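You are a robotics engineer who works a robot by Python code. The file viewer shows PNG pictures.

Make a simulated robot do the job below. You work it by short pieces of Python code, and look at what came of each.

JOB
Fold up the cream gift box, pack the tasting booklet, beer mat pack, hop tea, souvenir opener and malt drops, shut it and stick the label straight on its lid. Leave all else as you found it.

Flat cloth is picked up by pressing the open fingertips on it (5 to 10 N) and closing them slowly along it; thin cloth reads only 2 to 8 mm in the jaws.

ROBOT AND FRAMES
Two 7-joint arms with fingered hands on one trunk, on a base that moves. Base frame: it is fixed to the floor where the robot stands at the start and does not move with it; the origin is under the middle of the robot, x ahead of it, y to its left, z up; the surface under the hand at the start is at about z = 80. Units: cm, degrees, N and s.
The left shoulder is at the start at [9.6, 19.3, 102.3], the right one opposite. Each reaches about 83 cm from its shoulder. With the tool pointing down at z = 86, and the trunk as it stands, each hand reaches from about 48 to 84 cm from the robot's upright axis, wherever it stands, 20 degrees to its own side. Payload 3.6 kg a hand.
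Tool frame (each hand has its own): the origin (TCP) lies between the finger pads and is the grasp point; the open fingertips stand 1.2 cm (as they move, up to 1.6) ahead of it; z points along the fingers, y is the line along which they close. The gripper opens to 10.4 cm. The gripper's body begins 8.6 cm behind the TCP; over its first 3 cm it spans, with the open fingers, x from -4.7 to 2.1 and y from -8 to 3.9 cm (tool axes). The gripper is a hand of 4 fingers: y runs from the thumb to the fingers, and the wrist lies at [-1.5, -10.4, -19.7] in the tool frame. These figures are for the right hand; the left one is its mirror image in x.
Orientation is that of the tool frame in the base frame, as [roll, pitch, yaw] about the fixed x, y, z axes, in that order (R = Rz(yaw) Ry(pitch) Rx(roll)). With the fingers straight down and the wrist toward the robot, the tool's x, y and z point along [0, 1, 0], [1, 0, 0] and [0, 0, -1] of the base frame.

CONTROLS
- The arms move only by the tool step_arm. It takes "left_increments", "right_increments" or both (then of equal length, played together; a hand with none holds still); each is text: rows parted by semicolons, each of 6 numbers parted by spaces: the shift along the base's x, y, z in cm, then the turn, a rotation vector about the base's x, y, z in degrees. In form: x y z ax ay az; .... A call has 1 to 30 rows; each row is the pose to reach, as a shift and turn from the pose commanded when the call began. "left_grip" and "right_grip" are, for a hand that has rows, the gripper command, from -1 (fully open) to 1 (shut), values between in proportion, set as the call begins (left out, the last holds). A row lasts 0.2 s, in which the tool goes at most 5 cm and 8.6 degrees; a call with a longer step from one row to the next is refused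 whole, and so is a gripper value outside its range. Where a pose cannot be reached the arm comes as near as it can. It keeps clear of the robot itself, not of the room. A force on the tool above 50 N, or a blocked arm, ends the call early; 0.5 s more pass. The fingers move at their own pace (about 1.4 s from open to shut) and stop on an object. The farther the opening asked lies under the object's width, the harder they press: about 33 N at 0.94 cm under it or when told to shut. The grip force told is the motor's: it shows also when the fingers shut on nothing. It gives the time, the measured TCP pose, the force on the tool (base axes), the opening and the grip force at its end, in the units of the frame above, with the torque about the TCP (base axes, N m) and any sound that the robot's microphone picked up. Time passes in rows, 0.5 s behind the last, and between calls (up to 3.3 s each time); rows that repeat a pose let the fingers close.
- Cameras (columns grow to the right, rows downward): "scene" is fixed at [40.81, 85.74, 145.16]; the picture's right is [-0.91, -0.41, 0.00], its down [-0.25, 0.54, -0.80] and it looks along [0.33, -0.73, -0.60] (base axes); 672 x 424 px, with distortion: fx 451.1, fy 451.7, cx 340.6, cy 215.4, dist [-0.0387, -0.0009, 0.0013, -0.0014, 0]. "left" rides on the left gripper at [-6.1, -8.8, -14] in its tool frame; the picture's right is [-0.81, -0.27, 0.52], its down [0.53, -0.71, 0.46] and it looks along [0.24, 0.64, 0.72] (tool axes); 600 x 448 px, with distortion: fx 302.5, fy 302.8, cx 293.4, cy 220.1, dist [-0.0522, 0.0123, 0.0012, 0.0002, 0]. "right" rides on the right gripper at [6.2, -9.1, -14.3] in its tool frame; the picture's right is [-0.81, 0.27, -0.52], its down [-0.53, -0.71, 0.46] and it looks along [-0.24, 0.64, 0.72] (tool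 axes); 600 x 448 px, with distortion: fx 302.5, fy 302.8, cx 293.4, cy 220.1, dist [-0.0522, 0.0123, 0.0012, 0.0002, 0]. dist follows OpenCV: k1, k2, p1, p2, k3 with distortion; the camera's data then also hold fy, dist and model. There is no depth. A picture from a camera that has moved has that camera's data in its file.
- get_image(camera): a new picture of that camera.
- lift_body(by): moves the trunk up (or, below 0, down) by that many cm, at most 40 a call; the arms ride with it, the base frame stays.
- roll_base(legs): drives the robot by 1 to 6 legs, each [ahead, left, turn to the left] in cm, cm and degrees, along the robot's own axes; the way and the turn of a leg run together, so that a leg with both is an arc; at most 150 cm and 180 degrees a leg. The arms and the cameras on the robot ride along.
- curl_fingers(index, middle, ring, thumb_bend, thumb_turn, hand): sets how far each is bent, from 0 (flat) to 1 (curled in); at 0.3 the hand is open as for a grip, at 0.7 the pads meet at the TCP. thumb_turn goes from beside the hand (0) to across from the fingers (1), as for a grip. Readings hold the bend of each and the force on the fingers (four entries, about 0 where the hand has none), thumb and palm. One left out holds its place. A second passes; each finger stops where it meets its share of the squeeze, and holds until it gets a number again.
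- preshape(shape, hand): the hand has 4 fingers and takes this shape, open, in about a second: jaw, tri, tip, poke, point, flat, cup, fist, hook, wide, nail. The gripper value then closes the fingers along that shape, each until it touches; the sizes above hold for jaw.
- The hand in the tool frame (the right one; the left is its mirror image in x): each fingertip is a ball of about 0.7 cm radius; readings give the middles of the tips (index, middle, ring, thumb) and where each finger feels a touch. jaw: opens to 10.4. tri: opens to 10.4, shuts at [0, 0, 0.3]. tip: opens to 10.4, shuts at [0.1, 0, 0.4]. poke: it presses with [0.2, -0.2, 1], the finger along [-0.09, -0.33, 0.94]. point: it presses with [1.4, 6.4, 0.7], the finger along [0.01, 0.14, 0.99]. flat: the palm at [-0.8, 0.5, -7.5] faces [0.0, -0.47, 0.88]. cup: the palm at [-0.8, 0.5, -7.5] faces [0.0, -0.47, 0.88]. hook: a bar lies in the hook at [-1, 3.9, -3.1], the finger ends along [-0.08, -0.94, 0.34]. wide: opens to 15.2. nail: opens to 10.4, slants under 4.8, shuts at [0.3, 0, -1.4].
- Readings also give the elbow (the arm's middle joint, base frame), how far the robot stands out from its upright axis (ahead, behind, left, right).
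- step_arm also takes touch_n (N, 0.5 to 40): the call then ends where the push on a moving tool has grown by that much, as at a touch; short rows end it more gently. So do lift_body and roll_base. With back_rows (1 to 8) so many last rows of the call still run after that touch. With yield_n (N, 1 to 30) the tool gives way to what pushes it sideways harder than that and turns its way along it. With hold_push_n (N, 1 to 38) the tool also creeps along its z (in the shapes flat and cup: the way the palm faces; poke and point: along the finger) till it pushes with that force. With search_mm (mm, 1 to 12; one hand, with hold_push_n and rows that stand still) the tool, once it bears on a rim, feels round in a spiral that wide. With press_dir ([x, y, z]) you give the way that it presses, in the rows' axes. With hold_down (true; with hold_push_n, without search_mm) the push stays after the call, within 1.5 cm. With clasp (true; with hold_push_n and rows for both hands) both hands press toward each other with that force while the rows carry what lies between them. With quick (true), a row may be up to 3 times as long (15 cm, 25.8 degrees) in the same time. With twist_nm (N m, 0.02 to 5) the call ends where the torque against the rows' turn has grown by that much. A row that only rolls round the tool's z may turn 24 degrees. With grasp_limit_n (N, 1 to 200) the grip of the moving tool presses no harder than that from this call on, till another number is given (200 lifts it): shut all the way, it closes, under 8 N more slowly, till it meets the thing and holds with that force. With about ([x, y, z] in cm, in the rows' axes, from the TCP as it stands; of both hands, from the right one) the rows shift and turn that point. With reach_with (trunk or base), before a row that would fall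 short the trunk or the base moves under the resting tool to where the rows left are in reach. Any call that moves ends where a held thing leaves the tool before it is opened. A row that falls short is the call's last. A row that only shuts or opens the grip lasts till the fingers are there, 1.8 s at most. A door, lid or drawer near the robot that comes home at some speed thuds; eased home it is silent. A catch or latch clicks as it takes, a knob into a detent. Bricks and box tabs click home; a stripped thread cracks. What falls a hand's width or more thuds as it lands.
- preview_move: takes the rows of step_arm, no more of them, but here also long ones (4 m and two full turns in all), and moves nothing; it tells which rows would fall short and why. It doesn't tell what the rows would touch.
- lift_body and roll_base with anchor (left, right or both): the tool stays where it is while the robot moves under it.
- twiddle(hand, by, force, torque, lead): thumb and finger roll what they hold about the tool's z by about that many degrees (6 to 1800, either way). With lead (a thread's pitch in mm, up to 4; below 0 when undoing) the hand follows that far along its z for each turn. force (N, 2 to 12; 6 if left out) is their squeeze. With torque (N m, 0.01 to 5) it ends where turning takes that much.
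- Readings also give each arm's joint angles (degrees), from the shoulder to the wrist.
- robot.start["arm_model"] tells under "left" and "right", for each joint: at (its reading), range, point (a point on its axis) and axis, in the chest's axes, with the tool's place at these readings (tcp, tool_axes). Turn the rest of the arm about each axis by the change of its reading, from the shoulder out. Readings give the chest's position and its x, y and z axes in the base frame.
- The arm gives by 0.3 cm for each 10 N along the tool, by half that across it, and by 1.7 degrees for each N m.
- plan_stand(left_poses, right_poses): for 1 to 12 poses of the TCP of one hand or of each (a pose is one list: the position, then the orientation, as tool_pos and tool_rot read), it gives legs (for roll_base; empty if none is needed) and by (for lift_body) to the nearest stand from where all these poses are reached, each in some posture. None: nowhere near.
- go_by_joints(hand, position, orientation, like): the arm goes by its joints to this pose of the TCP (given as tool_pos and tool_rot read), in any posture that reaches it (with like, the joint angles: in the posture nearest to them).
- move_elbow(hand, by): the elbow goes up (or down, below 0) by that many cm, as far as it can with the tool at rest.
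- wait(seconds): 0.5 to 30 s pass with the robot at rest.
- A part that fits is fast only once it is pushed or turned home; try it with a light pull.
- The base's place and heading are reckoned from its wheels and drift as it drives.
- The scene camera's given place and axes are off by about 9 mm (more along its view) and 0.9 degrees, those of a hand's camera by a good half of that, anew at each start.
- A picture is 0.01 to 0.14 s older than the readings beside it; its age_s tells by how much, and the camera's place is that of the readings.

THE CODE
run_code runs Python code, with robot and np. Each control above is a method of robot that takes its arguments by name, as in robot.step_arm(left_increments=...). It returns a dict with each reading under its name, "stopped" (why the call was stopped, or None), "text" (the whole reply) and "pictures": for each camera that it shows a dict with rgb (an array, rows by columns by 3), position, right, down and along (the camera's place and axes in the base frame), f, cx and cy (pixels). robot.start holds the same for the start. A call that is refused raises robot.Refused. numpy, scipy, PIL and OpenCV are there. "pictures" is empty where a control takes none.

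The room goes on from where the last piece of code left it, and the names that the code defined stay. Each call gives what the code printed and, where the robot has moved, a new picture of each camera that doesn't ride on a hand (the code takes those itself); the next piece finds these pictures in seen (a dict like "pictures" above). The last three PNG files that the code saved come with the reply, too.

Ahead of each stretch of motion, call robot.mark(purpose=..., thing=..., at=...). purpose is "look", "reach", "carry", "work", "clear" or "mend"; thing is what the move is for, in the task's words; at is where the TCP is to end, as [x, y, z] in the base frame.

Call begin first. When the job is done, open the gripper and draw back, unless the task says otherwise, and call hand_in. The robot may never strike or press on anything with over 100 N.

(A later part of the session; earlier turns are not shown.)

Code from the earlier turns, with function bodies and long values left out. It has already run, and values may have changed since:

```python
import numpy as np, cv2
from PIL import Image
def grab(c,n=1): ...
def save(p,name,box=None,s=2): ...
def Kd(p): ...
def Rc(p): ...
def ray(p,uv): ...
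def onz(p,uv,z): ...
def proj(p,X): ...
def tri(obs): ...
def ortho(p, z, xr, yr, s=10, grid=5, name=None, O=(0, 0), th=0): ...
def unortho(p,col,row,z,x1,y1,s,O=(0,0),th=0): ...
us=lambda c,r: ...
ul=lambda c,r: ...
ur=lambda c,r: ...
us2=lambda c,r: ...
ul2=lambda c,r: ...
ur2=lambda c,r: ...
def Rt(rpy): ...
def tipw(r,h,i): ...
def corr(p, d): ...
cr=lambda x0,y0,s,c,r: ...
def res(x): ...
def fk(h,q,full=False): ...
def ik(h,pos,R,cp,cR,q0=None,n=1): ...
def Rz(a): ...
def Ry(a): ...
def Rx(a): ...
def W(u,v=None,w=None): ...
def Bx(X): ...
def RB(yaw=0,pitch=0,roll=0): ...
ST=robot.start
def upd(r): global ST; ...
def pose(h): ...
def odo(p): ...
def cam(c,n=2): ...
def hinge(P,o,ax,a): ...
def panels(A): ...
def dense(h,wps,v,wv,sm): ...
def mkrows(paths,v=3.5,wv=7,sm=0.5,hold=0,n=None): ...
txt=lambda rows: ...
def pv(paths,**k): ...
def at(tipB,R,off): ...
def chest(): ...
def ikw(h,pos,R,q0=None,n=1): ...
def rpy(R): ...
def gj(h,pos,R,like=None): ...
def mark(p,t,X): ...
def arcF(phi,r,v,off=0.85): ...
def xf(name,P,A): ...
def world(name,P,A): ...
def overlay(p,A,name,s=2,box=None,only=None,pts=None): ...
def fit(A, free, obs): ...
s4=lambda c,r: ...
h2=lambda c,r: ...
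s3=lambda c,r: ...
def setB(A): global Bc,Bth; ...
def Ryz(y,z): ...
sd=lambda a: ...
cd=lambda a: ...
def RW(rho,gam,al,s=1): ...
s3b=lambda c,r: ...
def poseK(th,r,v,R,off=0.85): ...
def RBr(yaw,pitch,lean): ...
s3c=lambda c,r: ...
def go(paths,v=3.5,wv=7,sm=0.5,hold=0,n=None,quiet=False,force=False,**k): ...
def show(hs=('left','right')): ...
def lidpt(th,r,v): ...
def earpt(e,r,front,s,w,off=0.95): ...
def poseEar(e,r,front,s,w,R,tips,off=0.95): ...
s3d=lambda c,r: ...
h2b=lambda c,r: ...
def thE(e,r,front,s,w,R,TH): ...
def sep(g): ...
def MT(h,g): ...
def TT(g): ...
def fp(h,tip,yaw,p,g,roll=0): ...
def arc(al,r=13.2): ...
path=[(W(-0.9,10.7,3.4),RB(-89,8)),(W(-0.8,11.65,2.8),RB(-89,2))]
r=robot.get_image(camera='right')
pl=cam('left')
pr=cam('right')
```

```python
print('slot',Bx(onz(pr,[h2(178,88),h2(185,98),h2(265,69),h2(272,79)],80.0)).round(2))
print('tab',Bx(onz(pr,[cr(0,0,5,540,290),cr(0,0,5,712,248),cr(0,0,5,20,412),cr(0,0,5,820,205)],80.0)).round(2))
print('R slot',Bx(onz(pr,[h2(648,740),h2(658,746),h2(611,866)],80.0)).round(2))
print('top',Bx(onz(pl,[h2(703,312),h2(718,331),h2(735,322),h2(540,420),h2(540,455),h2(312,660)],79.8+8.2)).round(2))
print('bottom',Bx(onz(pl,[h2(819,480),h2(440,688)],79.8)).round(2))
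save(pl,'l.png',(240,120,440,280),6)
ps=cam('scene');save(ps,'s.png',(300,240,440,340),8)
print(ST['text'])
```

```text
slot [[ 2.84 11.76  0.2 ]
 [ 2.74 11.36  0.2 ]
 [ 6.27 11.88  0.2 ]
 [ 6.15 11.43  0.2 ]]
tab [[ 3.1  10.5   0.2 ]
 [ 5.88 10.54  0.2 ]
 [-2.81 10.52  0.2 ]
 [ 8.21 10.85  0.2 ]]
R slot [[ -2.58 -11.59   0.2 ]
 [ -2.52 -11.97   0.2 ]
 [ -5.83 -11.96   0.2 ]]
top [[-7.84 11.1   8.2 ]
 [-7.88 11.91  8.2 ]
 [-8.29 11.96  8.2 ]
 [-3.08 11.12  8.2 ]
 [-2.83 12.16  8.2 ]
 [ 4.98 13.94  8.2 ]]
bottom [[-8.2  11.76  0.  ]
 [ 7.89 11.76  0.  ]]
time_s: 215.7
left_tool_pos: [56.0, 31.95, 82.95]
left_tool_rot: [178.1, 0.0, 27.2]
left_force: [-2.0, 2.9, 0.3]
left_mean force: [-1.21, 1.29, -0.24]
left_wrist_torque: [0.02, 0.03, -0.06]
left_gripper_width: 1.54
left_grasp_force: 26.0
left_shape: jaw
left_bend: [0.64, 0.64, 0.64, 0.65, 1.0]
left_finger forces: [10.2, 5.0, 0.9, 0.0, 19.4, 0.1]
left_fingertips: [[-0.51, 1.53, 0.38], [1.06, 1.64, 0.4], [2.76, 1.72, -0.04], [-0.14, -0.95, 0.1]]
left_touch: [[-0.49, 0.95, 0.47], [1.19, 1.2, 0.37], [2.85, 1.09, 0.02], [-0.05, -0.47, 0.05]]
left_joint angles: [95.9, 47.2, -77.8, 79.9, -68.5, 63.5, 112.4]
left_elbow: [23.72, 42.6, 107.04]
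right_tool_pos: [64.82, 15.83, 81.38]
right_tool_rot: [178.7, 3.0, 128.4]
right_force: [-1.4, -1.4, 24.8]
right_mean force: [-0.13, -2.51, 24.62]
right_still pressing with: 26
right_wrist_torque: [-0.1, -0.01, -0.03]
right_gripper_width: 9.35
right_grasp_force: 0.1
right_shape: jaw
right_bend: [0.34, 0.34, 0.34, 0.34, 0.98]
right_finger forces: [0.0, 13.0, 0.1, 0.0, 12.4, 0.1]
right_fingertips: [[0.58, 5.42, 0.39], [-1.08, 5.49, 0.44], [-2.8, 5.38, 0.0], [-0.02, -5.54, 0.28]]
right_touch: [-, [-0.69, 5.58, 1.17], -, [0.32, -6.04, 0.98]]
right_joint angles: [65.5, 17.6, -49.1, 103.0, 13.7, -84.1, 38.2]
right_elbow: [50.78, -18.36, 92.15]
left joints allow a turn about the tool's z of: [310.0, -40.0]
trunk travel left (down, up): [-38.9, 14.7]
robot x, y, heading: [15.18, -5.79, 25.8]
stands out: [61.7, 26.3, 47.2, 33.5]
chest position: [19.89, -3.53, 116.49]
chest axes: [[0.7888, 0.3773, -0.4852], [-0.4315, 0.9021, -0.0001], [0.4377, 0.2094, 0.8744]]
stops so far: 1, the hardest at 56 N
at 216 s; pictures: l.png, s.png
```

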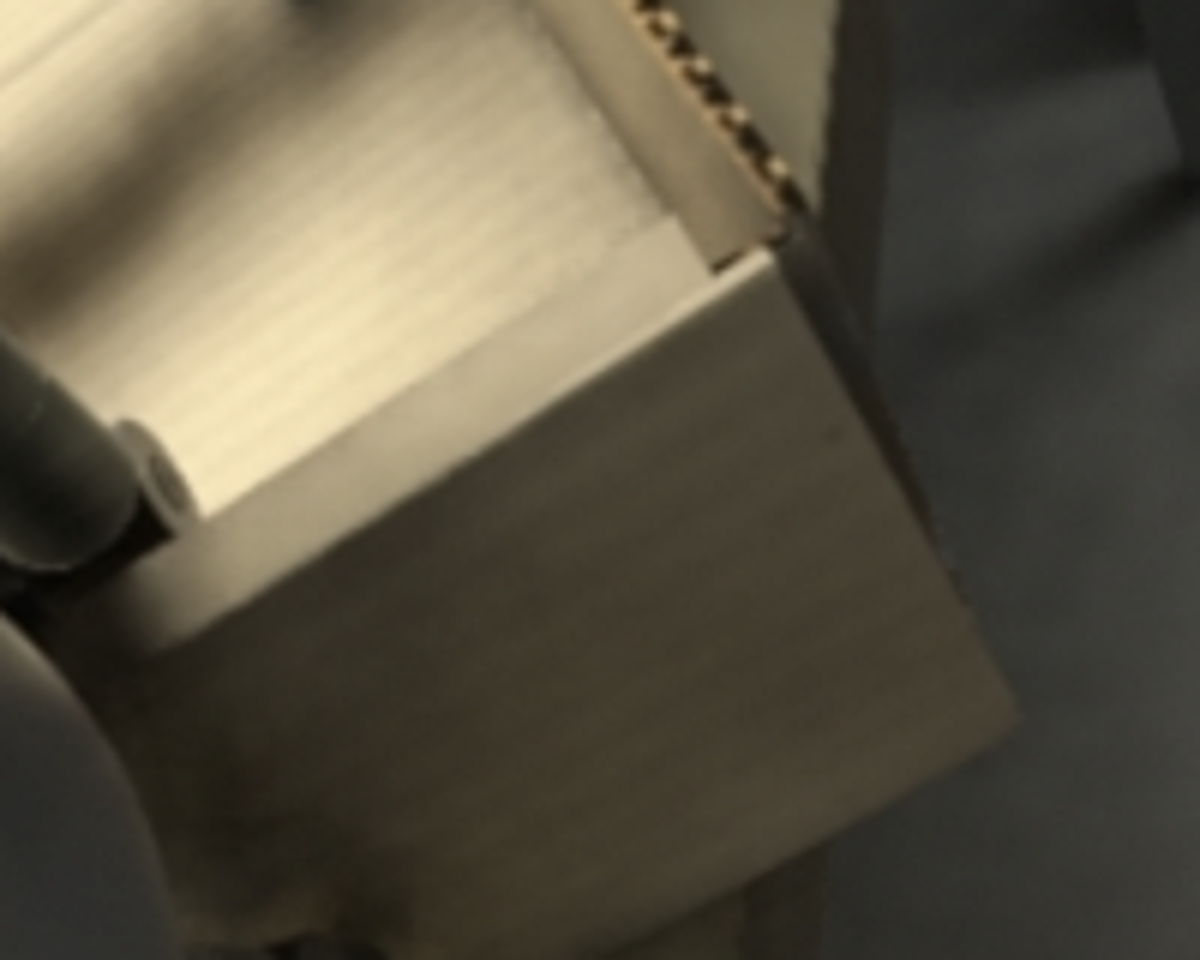

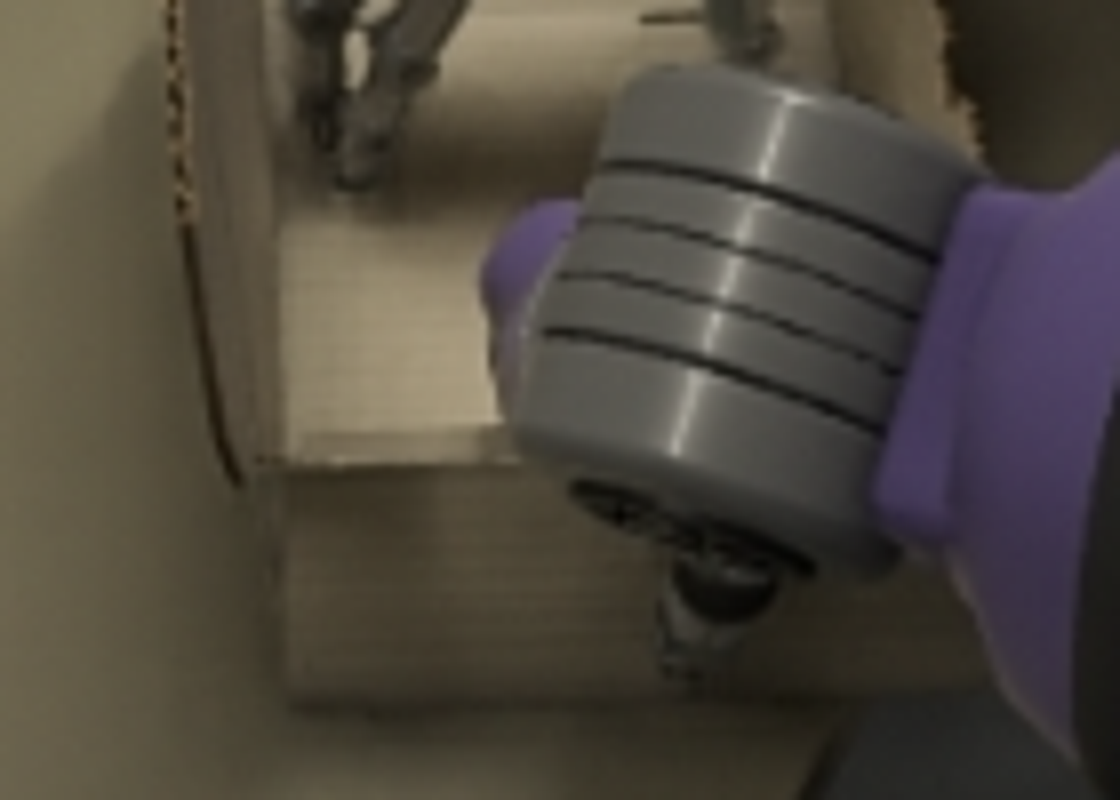

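```python
go({'left':[(W(-0.8,12.05,2.8),RB(-89,5))]},v=0.2,hold=2,left_grip=1,grasp_limit_n=200)
print([l for l in ST['text'].split('\n') if 'left_g' in l or 'touch' in l or 'sound' in l.lower() or 'mean' in l])
pl=cam('left');save(pl,'l.png',None,2)
pr=cam('right');save(pr,'r.png',(0,0,240,130),5)
```

```text
t 217.0  
left B [-0.79 11.89  3.19] F [-2.6 -1.9 -0.1] w 1.4 ff [19.1, 9.1, 3.4, 0.0, 27.6, 0.1] q [94, 48, -76, 79, -65, 64, 109]
   tips [[-0.8, 10.4, 3.0], [0.3, 10.3, 3.0], [1.9, 10.3, 3.3], [-0.8, 12.6, 3.0]]
['left_mean force: [-0.05, -2.12, 0.11]', 'left_gripper_width: 1.4', 'left_grasp_force: 32.9', 'left_touch: [[-0.13, 1.16, 0.33], [1.08, 1.24, 0.37], [2.73, 1.18, -0.02], [-0.09, -0.39, 0.16]]', 'right_mean force: [-0.47, -1.58, 25.24]', 'right_touch: [-, [-0.7, 5.63, 1.11], -, [0.29, -5.96, 0.92]]']
at 217 s; pictures: scene, l.png, r.png
```

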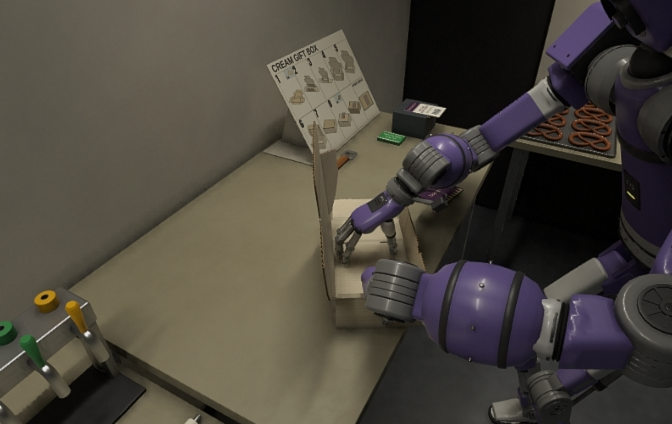

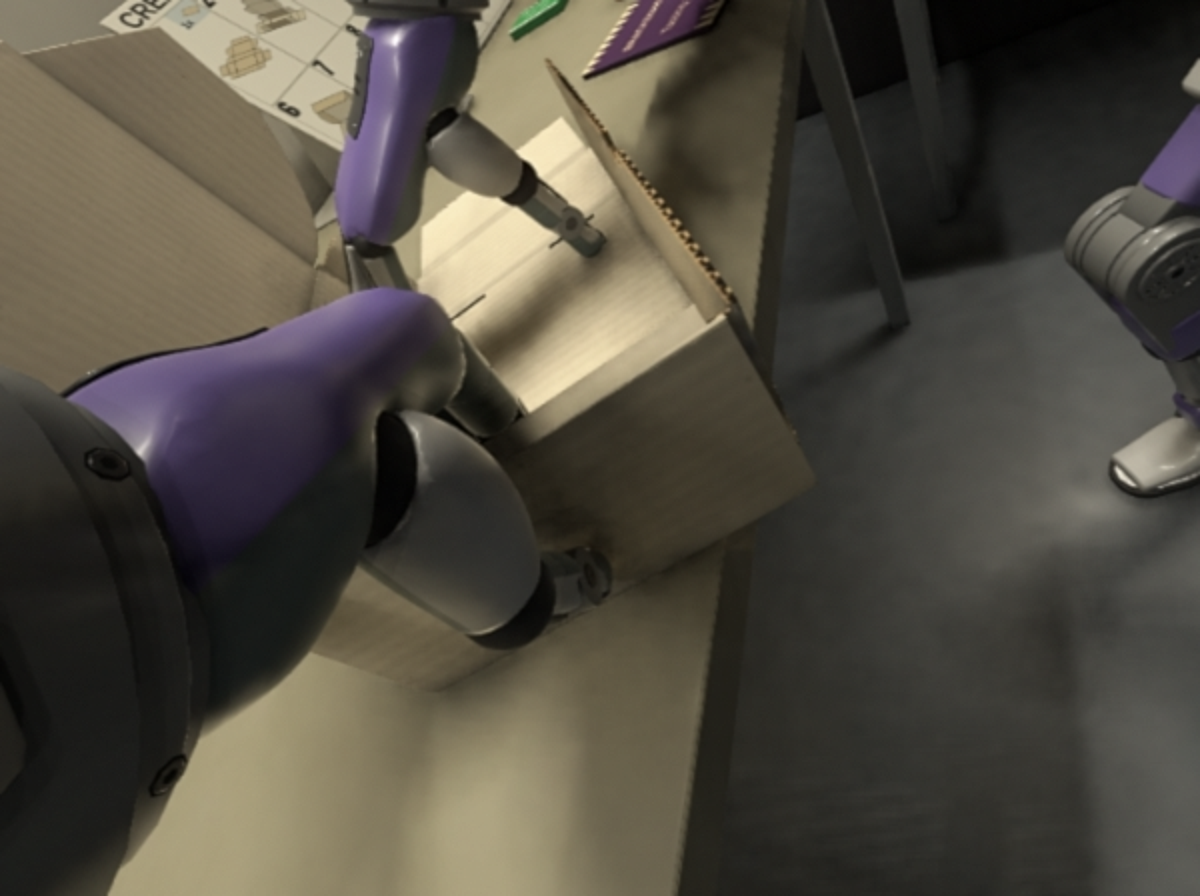

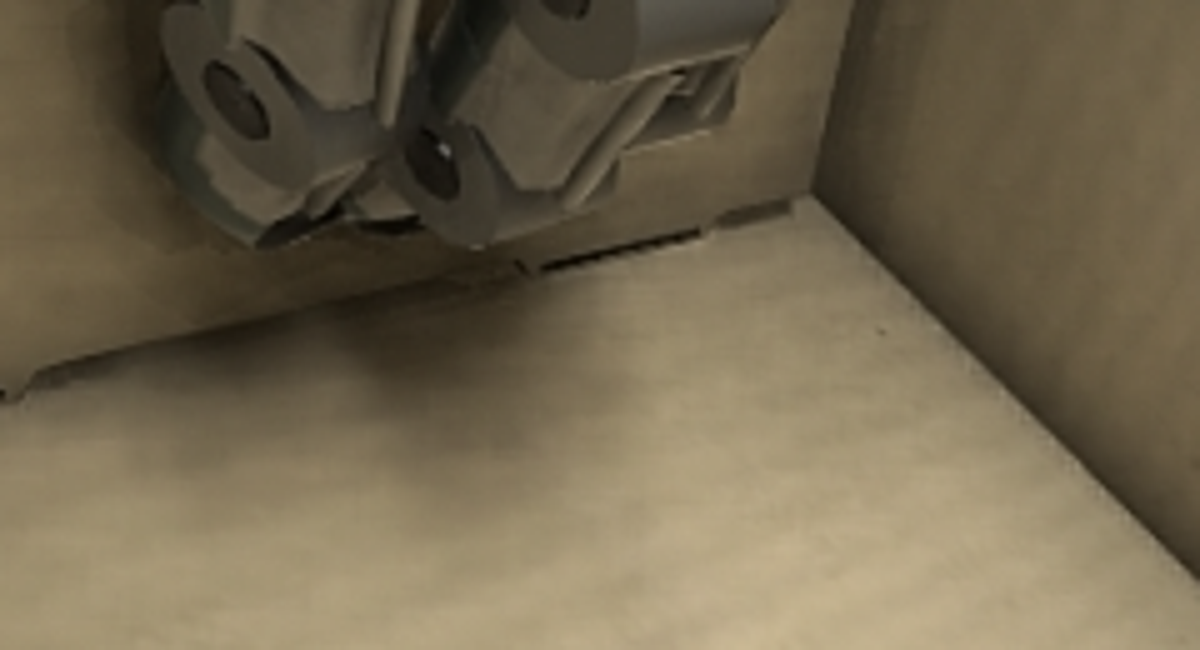

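```python
go({'left':[(W(-0.8,12.0,2.85),RB(-89,15))]},v=0.2,wv=4,hold=1,left_grip=1)
print([l for l in ST['text'].split('\n') if 'left_g' in l or 'touch' in l or 'sound' in l.lower() or 'mean' in l or 'torque' in l])
pl=cam('left');save(pl,'l.png',None,2)
pr=cam('right');save(pr,'r.png',(0,0,240,130),5)
```

```text
t 218.3  
left B [-0.79 11.93  3.02] F [-3.8 -1.2  0.1] w 1.39 ff [18.0, 10.4, 4.5, 0.1, 32.2, 0.0] q [89, 48, -71, 74, -56, 65, 99]
   tips [[-1.0, 10.3, 3.0], [0.3, 10.3, 3.1], [2.1, 10.3, 3.5], [-0.8, 12.7, 2.9]]
['left_wrist_torque: [0.08, 0.09, -0.3]', 'left_gripper_width: 1.39', 'left_grasp_force: 33.3', 'left_touch: [[-0.14, 1.2, 0.27], [1.21, 1.18, 0.34], [2.81, 1.29, 0.04], [0.0, -0.2, 0.03]]', 'right_wrist_torque: [-0.04, -0.09, -0.11]', 'right_touch: [-, [-0.7, 5.61, 1.2], -, [0.11, -5.6, 0.94]]']
at 218 s; pictures: scene, l.png, r.png
```

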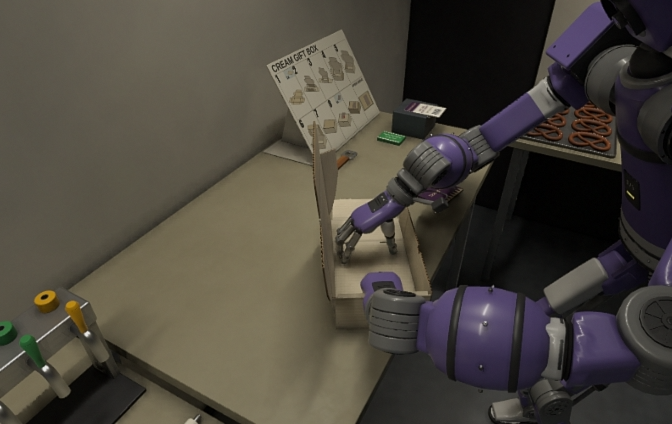

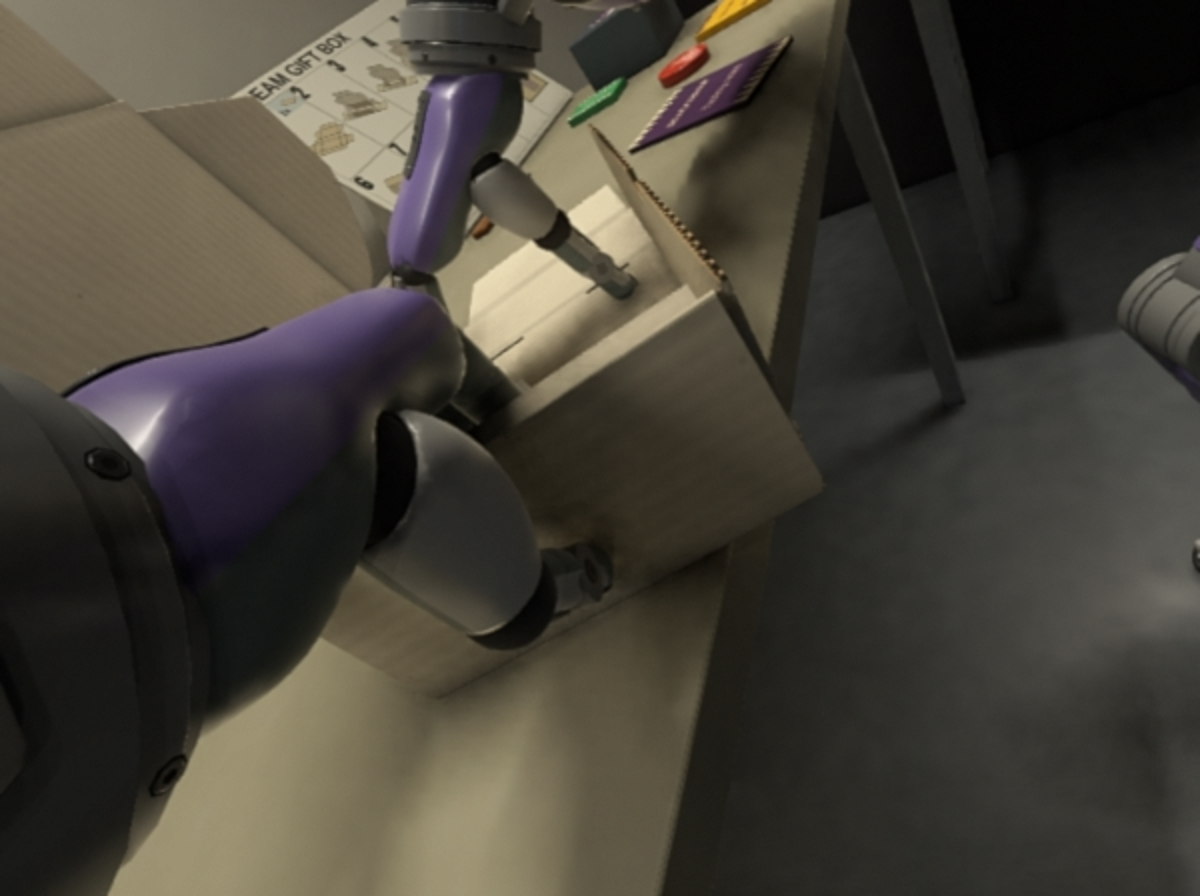

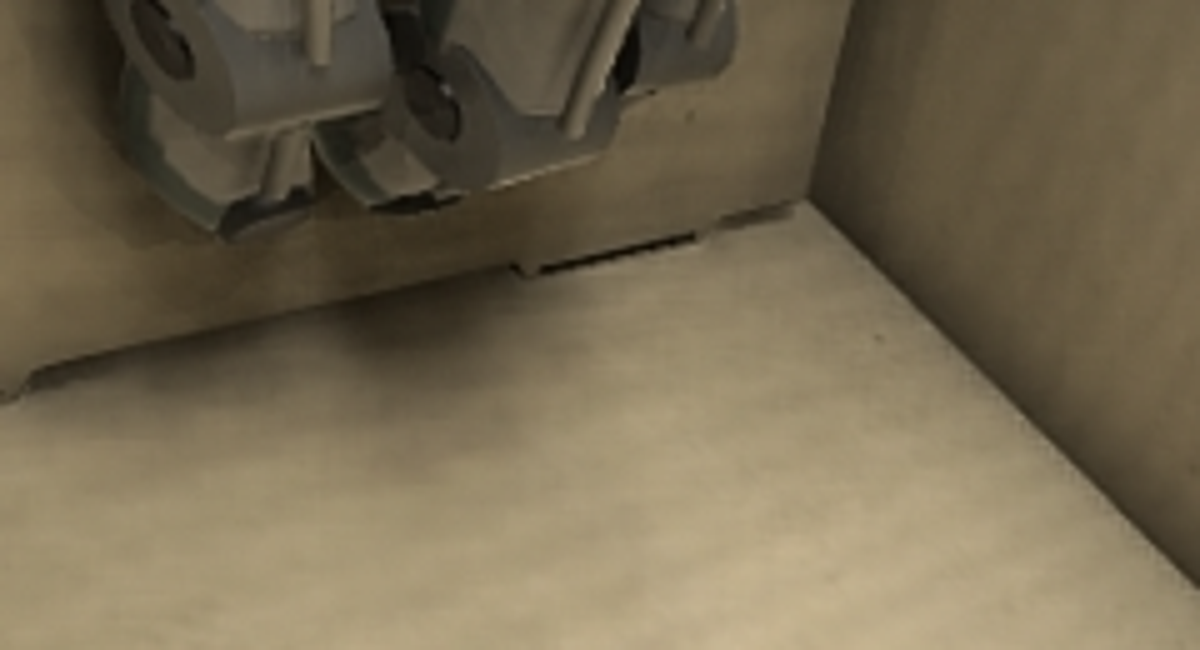

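```python
def enh(p,name,box,s,lo=1,hi=99.5):
    a=p['rgb'][box[1]:box[3],box[0]:box[2]].astype(float);l,h=np.percentile(a,[lo,hi]);a=np.clip((a-l)/(h-l),0,1)**0.8*255
    Image.fromarray(a.astype(np.uint8)).resize((int(a.shape[1]*s),int(a.shape[0]*s)),Image.BICUBIC).save(name)
pl=cam('left',8);pr=cam('right',8);ps=cam('scene',8)
enh(pl,'l.png',(320,110,420,260),7)
enh(pr,'r.png',(90,0,190,70),12)
enh(ps,'s.png',(315,265,445,335),10)
```

```text
at 218 s; pictures: l.png, r.png, s.png
```

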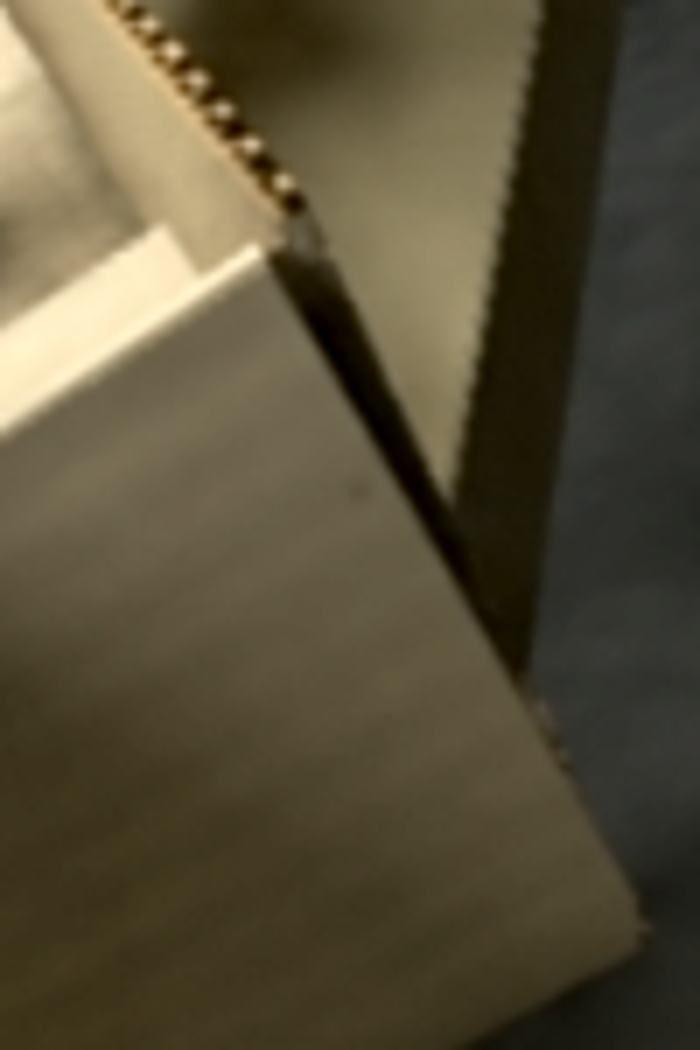

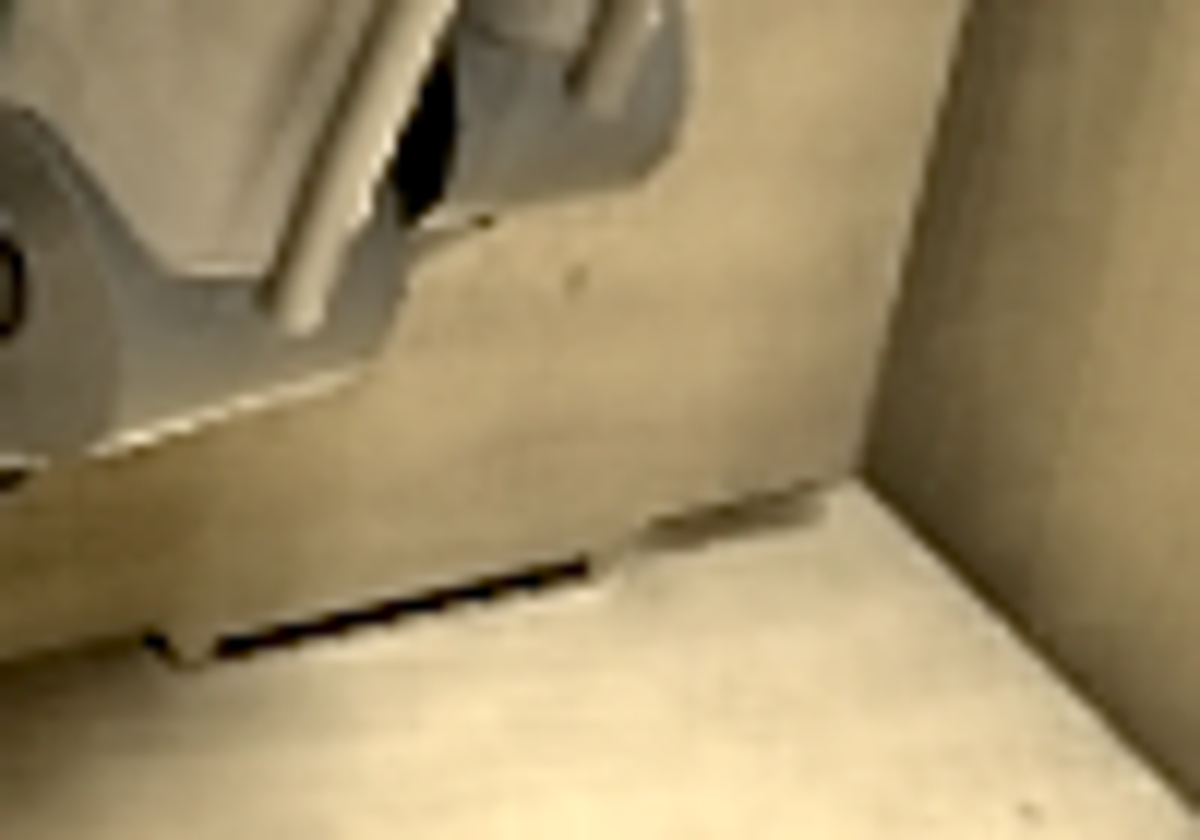

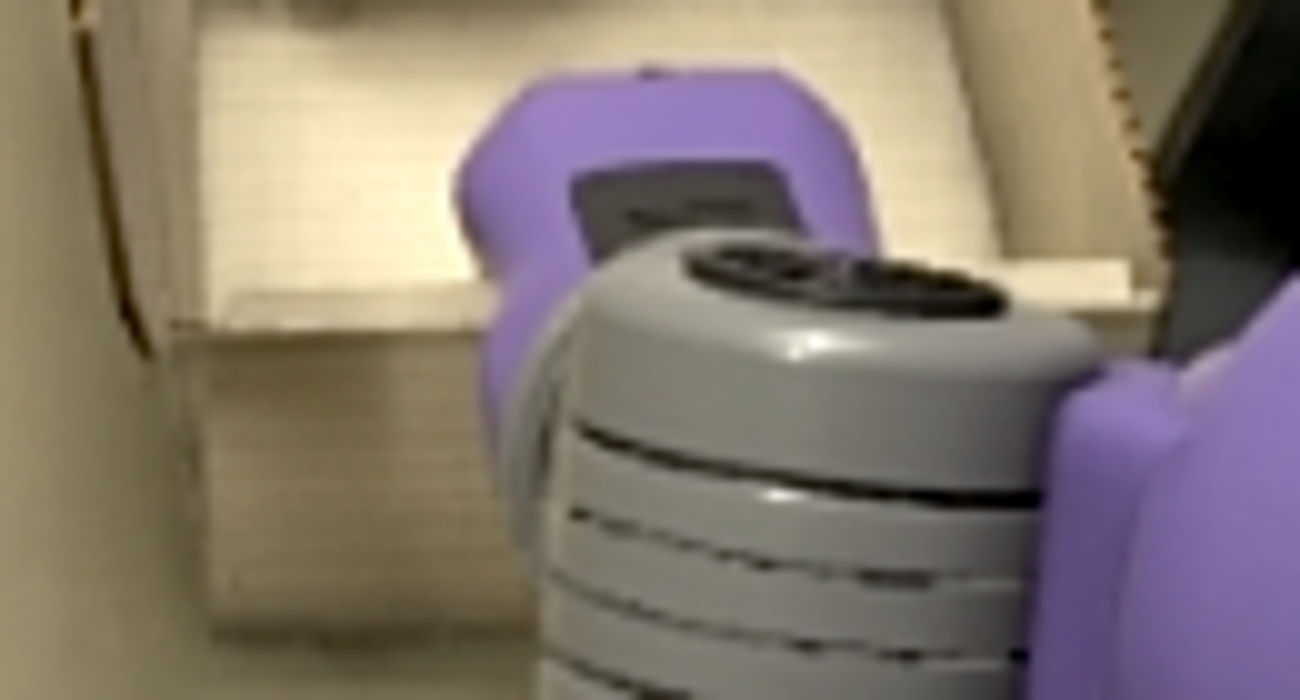

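```python
L=lambda c,r:cr(320,110,7,c,r);S=lambda c,r:cr(315,265,10,c,r)
for n,a,b in [('strip in',L(165,224),S(1129,259)),('junc',L(198,272),S(1134,298)),('wall top',L(261,246),S(1158,295))]:
    X=tri([(pl,a),(ps,b)]);print(n,X if not isinstance(X,np.ndarray) else Bx(X).round(2))
    for w in (8.0,8.3,8.6): print('   w',w,Bx(onz(pl,[a],79.8+w)).round(2),Bx(onz(ps,[b],79.8+w)).round(2))
print('wall bottom',Bx(onz(pl,[L(648,935)],79.8)).round(2),Bx(onz(ps,[S(212,640)],79.8)).round(2))
R_=lambda c,r:cr(90,0,12,c,r)
for w in (0.2,0.4,0.6):print(w,'tab',Bx(onz(pr,[R_(180,668),R_(610,590),R_(130,632),R_(650,520),R_(845,475),R_(820,520),R_(650,552)],79.8+w)).round(2).tolist())
print(Bx(pl['position']),Bx(ps['position']),Bx(pr['position']))
```

```text
strip in (array([49.57939444, 28.93154039, 88.35942151]), [array([-1.,  2.]), array([ 0.5, -0.3])])
   w 8.0 [[-7.88 10.57  8.  ]] [[-7.83 11.36  8.  ]]
   w 8.3 [[-7.86 11.18  8.3 ]] [[-7.73 11.64  8.3 ]]
   w 8.6 [[-7.84 11.78  8.6 ]] [[-7.63 11.93  8.6 ]]
junc (array([49.25003986, 29.70130907, 88.32193089]), [array([-1.5,  3.1]), array([ 0.8, -0.5])])
   w 8.0 [[-7.87 11.5   8.  ]] [[-7.72 12.27  8.  ]]
   w 8.3 [[-7.85 12.06  8.3 ]] [[-7.62 12.56  8.3 ]]
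   w 8.6 [[-7.84 12.63  8.6 ]] [[-7.53 12.84  8.6 ]]
wall top (array([48.92174872, 29.33267052, 88.14618926]), [array([-1.3,  2.5]), array([ 0.6, -0.4])])
   w 8.0 [[-8.32 11.7   8.  ]] [[-8.15 12.23  8.  ]]
   w 8.3 [[-8.29 12.25  8.3 ]] [[-8.05 12.51  8.3 ]]
   w 8.6 [[-8.25 12.81  8.6 ]] [[-7.95 12.79  8.6 ]]
wall bottom [[-8.21 11.78  0.  ]] [[ 8.15 12.21  0.  ]]
0.2 tab [[2.92, 10.62, 0.2], [5.62, 10.5, 0.2], [2.85, 10.89, 0.2], [6.28, 10.89, 0.2], [7.83, 10.92, 0.2], [7.36, 10.65, 0.2], [6.09, 10.68, 0.2]]
0.4 tab [[2.73, 10.44, 0.4], [5.4, 10.32, 0.4], [2.67, 10.71, 0.4], [6.05, 10.71, 0.4], [7.58, 10.74, 0.4], [7.12, 10.47, 0.4], [5.86, 10.51, 0.4]]
0.6 tab [[2.55, 10.27, 0.6], [5.18, 10.15, 0.6], [2.49, 10.53, 0.6], [5.82, 10.53, 0.6], [7.33, 10.55, 0.6], [6.87, 10.29, 0.6], [5.63, 10.33, 0.6]]
[-7.43667912 25.30992749 15.34206663] [10.4831928  65.4352139  64.74238738] [-10.45273988  -2.2203426   14.73335491]
at 218 s; pictures: none, as the robot has not moved
```

```python
pts=[tipw(ST,'left',i) for i in range(3)]
pts+=[W(u,v,0.2) for u in (2.8,6.1) for v in (10.5,11,11.5,12)]
tch=[np.array(ST['left_tool_pos'])+Rt(ST['left_tool_rot'])@np.array(t) for t in ST['left_touch'] if t is not None and not isinstance(t,str)]
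print(Bx(np.array(tch)).round(2))
overlay(pr,None,'r.png',7,(0,0,190,100),pts=np.array(pts+tch))
```

```text
[[-0.92 10.7   3.06]
 [ 0.43 10.71  2.98]
 [ 2.03 10.69  3.29]
 [-0.8  12.11  2.94]]
at 218 s; pictures: r.png
```

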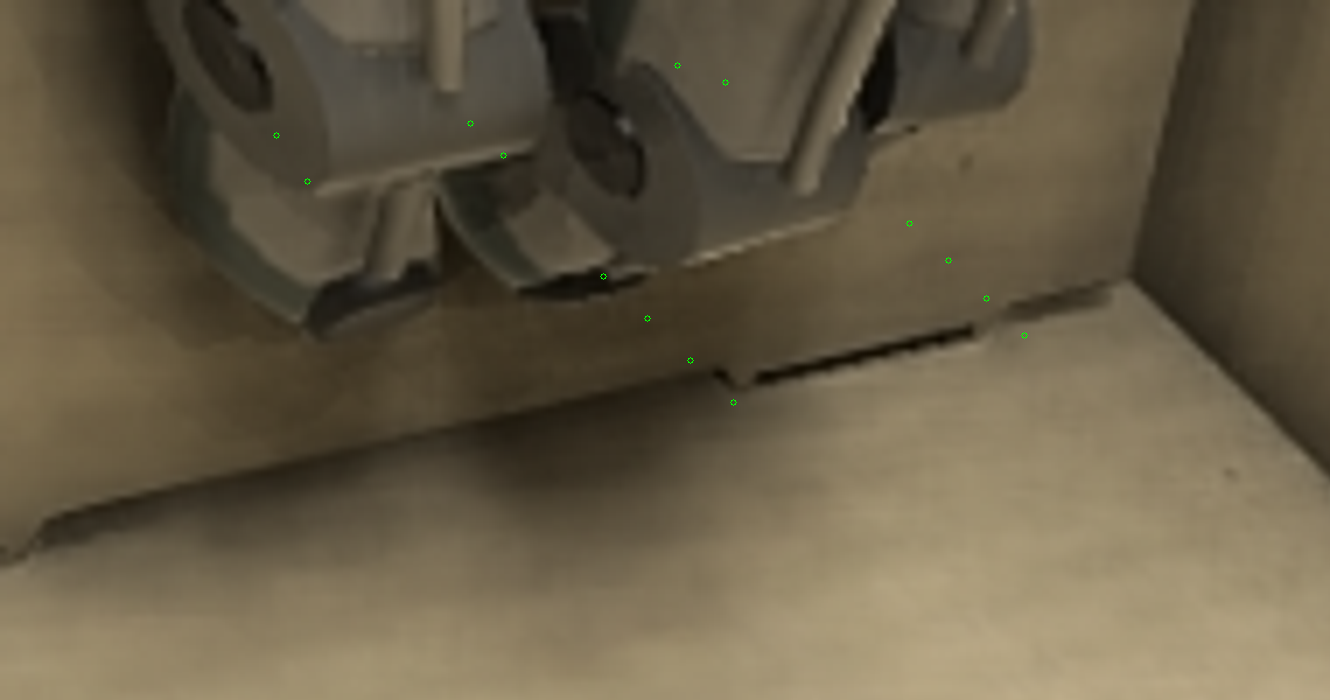

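```python
mark('mend','cream gift box',W(-0.8,11.6,1.6))
go({'left':[(W(-0.8,11.6,2.7),RB(-89,10)),(W(-0.8,11.5,1.45),RB(-89,0))]},v=0.8,wv=5,left_grip=0.55)
pr=cam('right',4);save(pr,'r0.png',(0,0,240,130),5)
pl=cam('left');save(pl,'l.png',None,2)
```

```text
t 219.4  
left B [-0.74 11.44  1.8 ] F [1.6 2.1 1.2] w 2.65 ff [0.3, 0.3, 0.4, 0.0, 2.3, 0.1] q [96, 46, -81, 79, -70, 62, 114]
   tips [[-0.8, 9.3, 1.4], [0.7, 9.2, 1.4], [2.0, 9.4, 1.7], [-0.7, 12.9, 1.7]]
at 219 s; pictures: scene, r0.png, l.png
```

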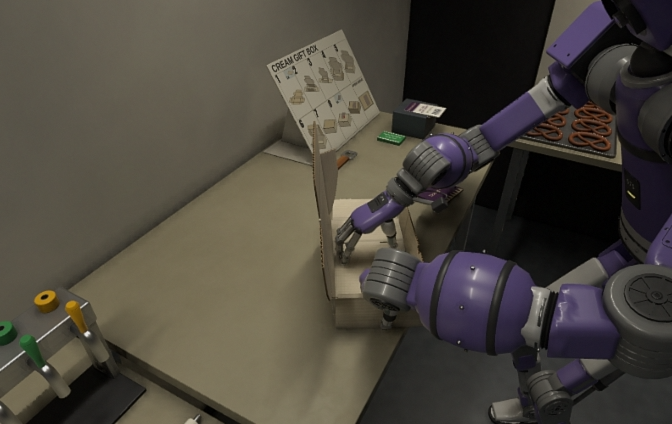

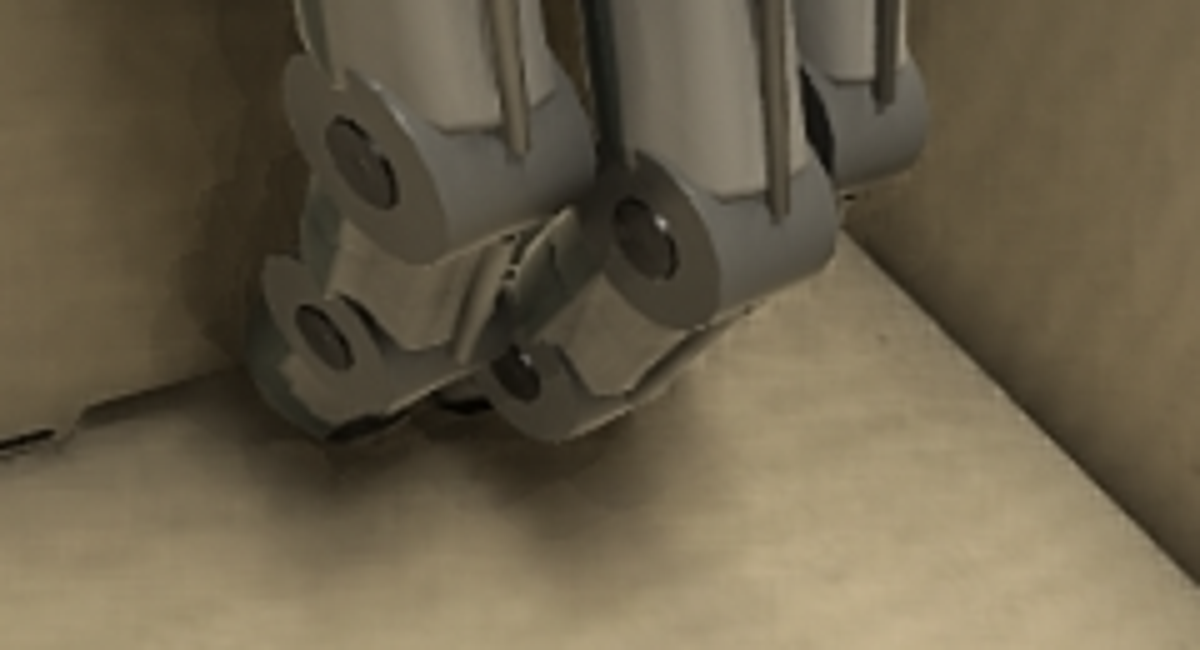

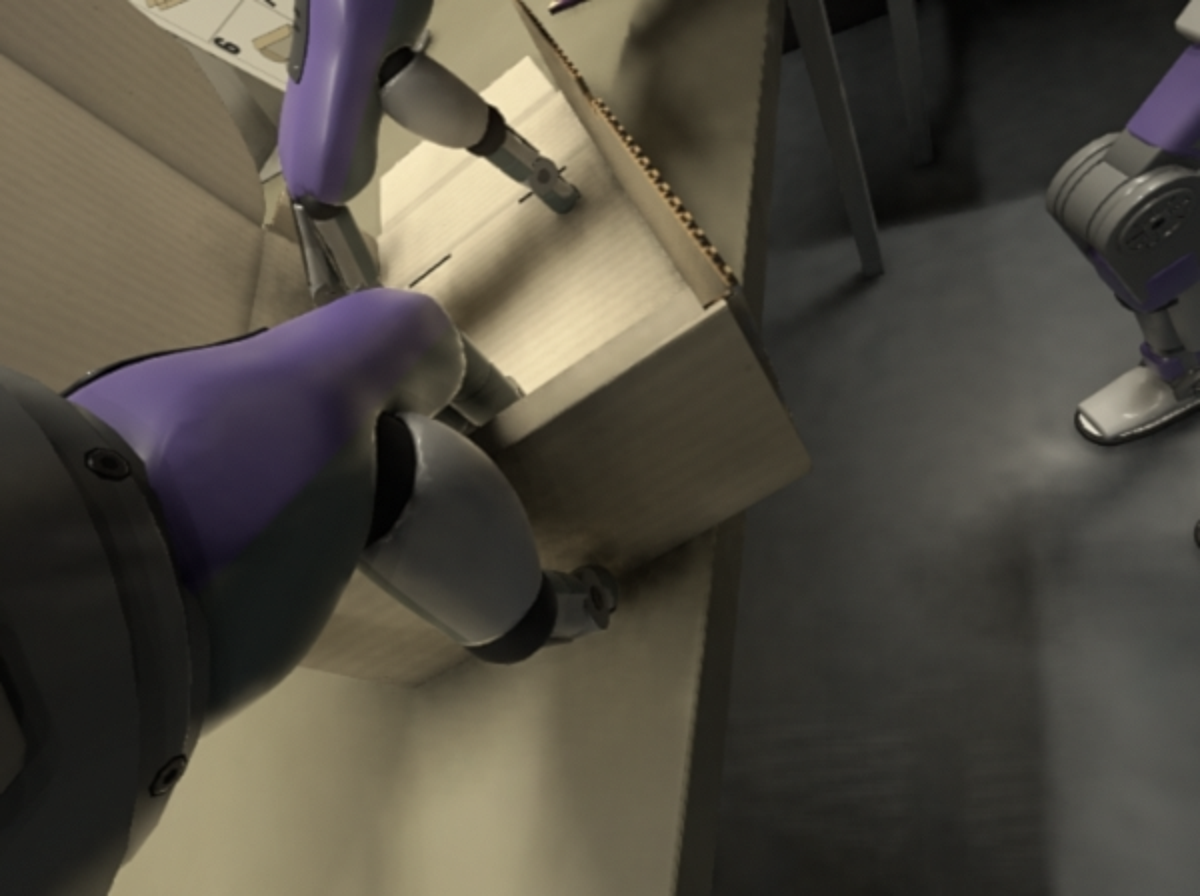

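```python
go({'left':[(W(-0.8,12.0,1.5),RB(-89,3))]},v=0.3,hold=2,left_grip=1)
print([l for l in ST['text'].split('\n') if 'left_g' in l or 'touch' in l or 'sound' in l.lower() or 'mean' in l or 'torque' in l])
pl=cam('left');save(pl,'l.png',None,2)
pr=cam('right',4);save(pr,'r.png',(0,0,240,130),5)
```

```text
t 220.7  
left B [-0.75 11.97  1.81] F [ 1.5 -0.5  0.7] w 1.34 ff [15.2, 6.5, 1.4, 0.0, 22.9, 0.0] q [95, 47, -79, 78, -67, 62, 109]
   tips [[-1.5, 10.9, 1.6], [0.4, 10.8, 1.6], [2.0, 10.6, 1.9], [-0.9, 12.7, 1.8]]
['left_mean force: [0.0, -1.08, 0.0]', 'left_wrist_torque: [-0.06, -0.04, 0.02]', 'left_gripper_width: 1.34', 'left_grasp_force: 32.8', 'left_touch: [[-0.74, 0.71, 0.27], [1.1, 0.77, 0.2], [2.68, 0.86, -0.09], [-0.17, -0.19, -0.01]]', 'right_mean force: [-0.03, -1.33, 25.19]', 'right_wrist_torque: [-0.09, -0.05, -0.05]', 'right_touch: [-, [-0.72, 5.64, 1.28], -, [0.33, -6.18, 0.86]]']
at 221 s; pictures: scene, l.png, r.png
```

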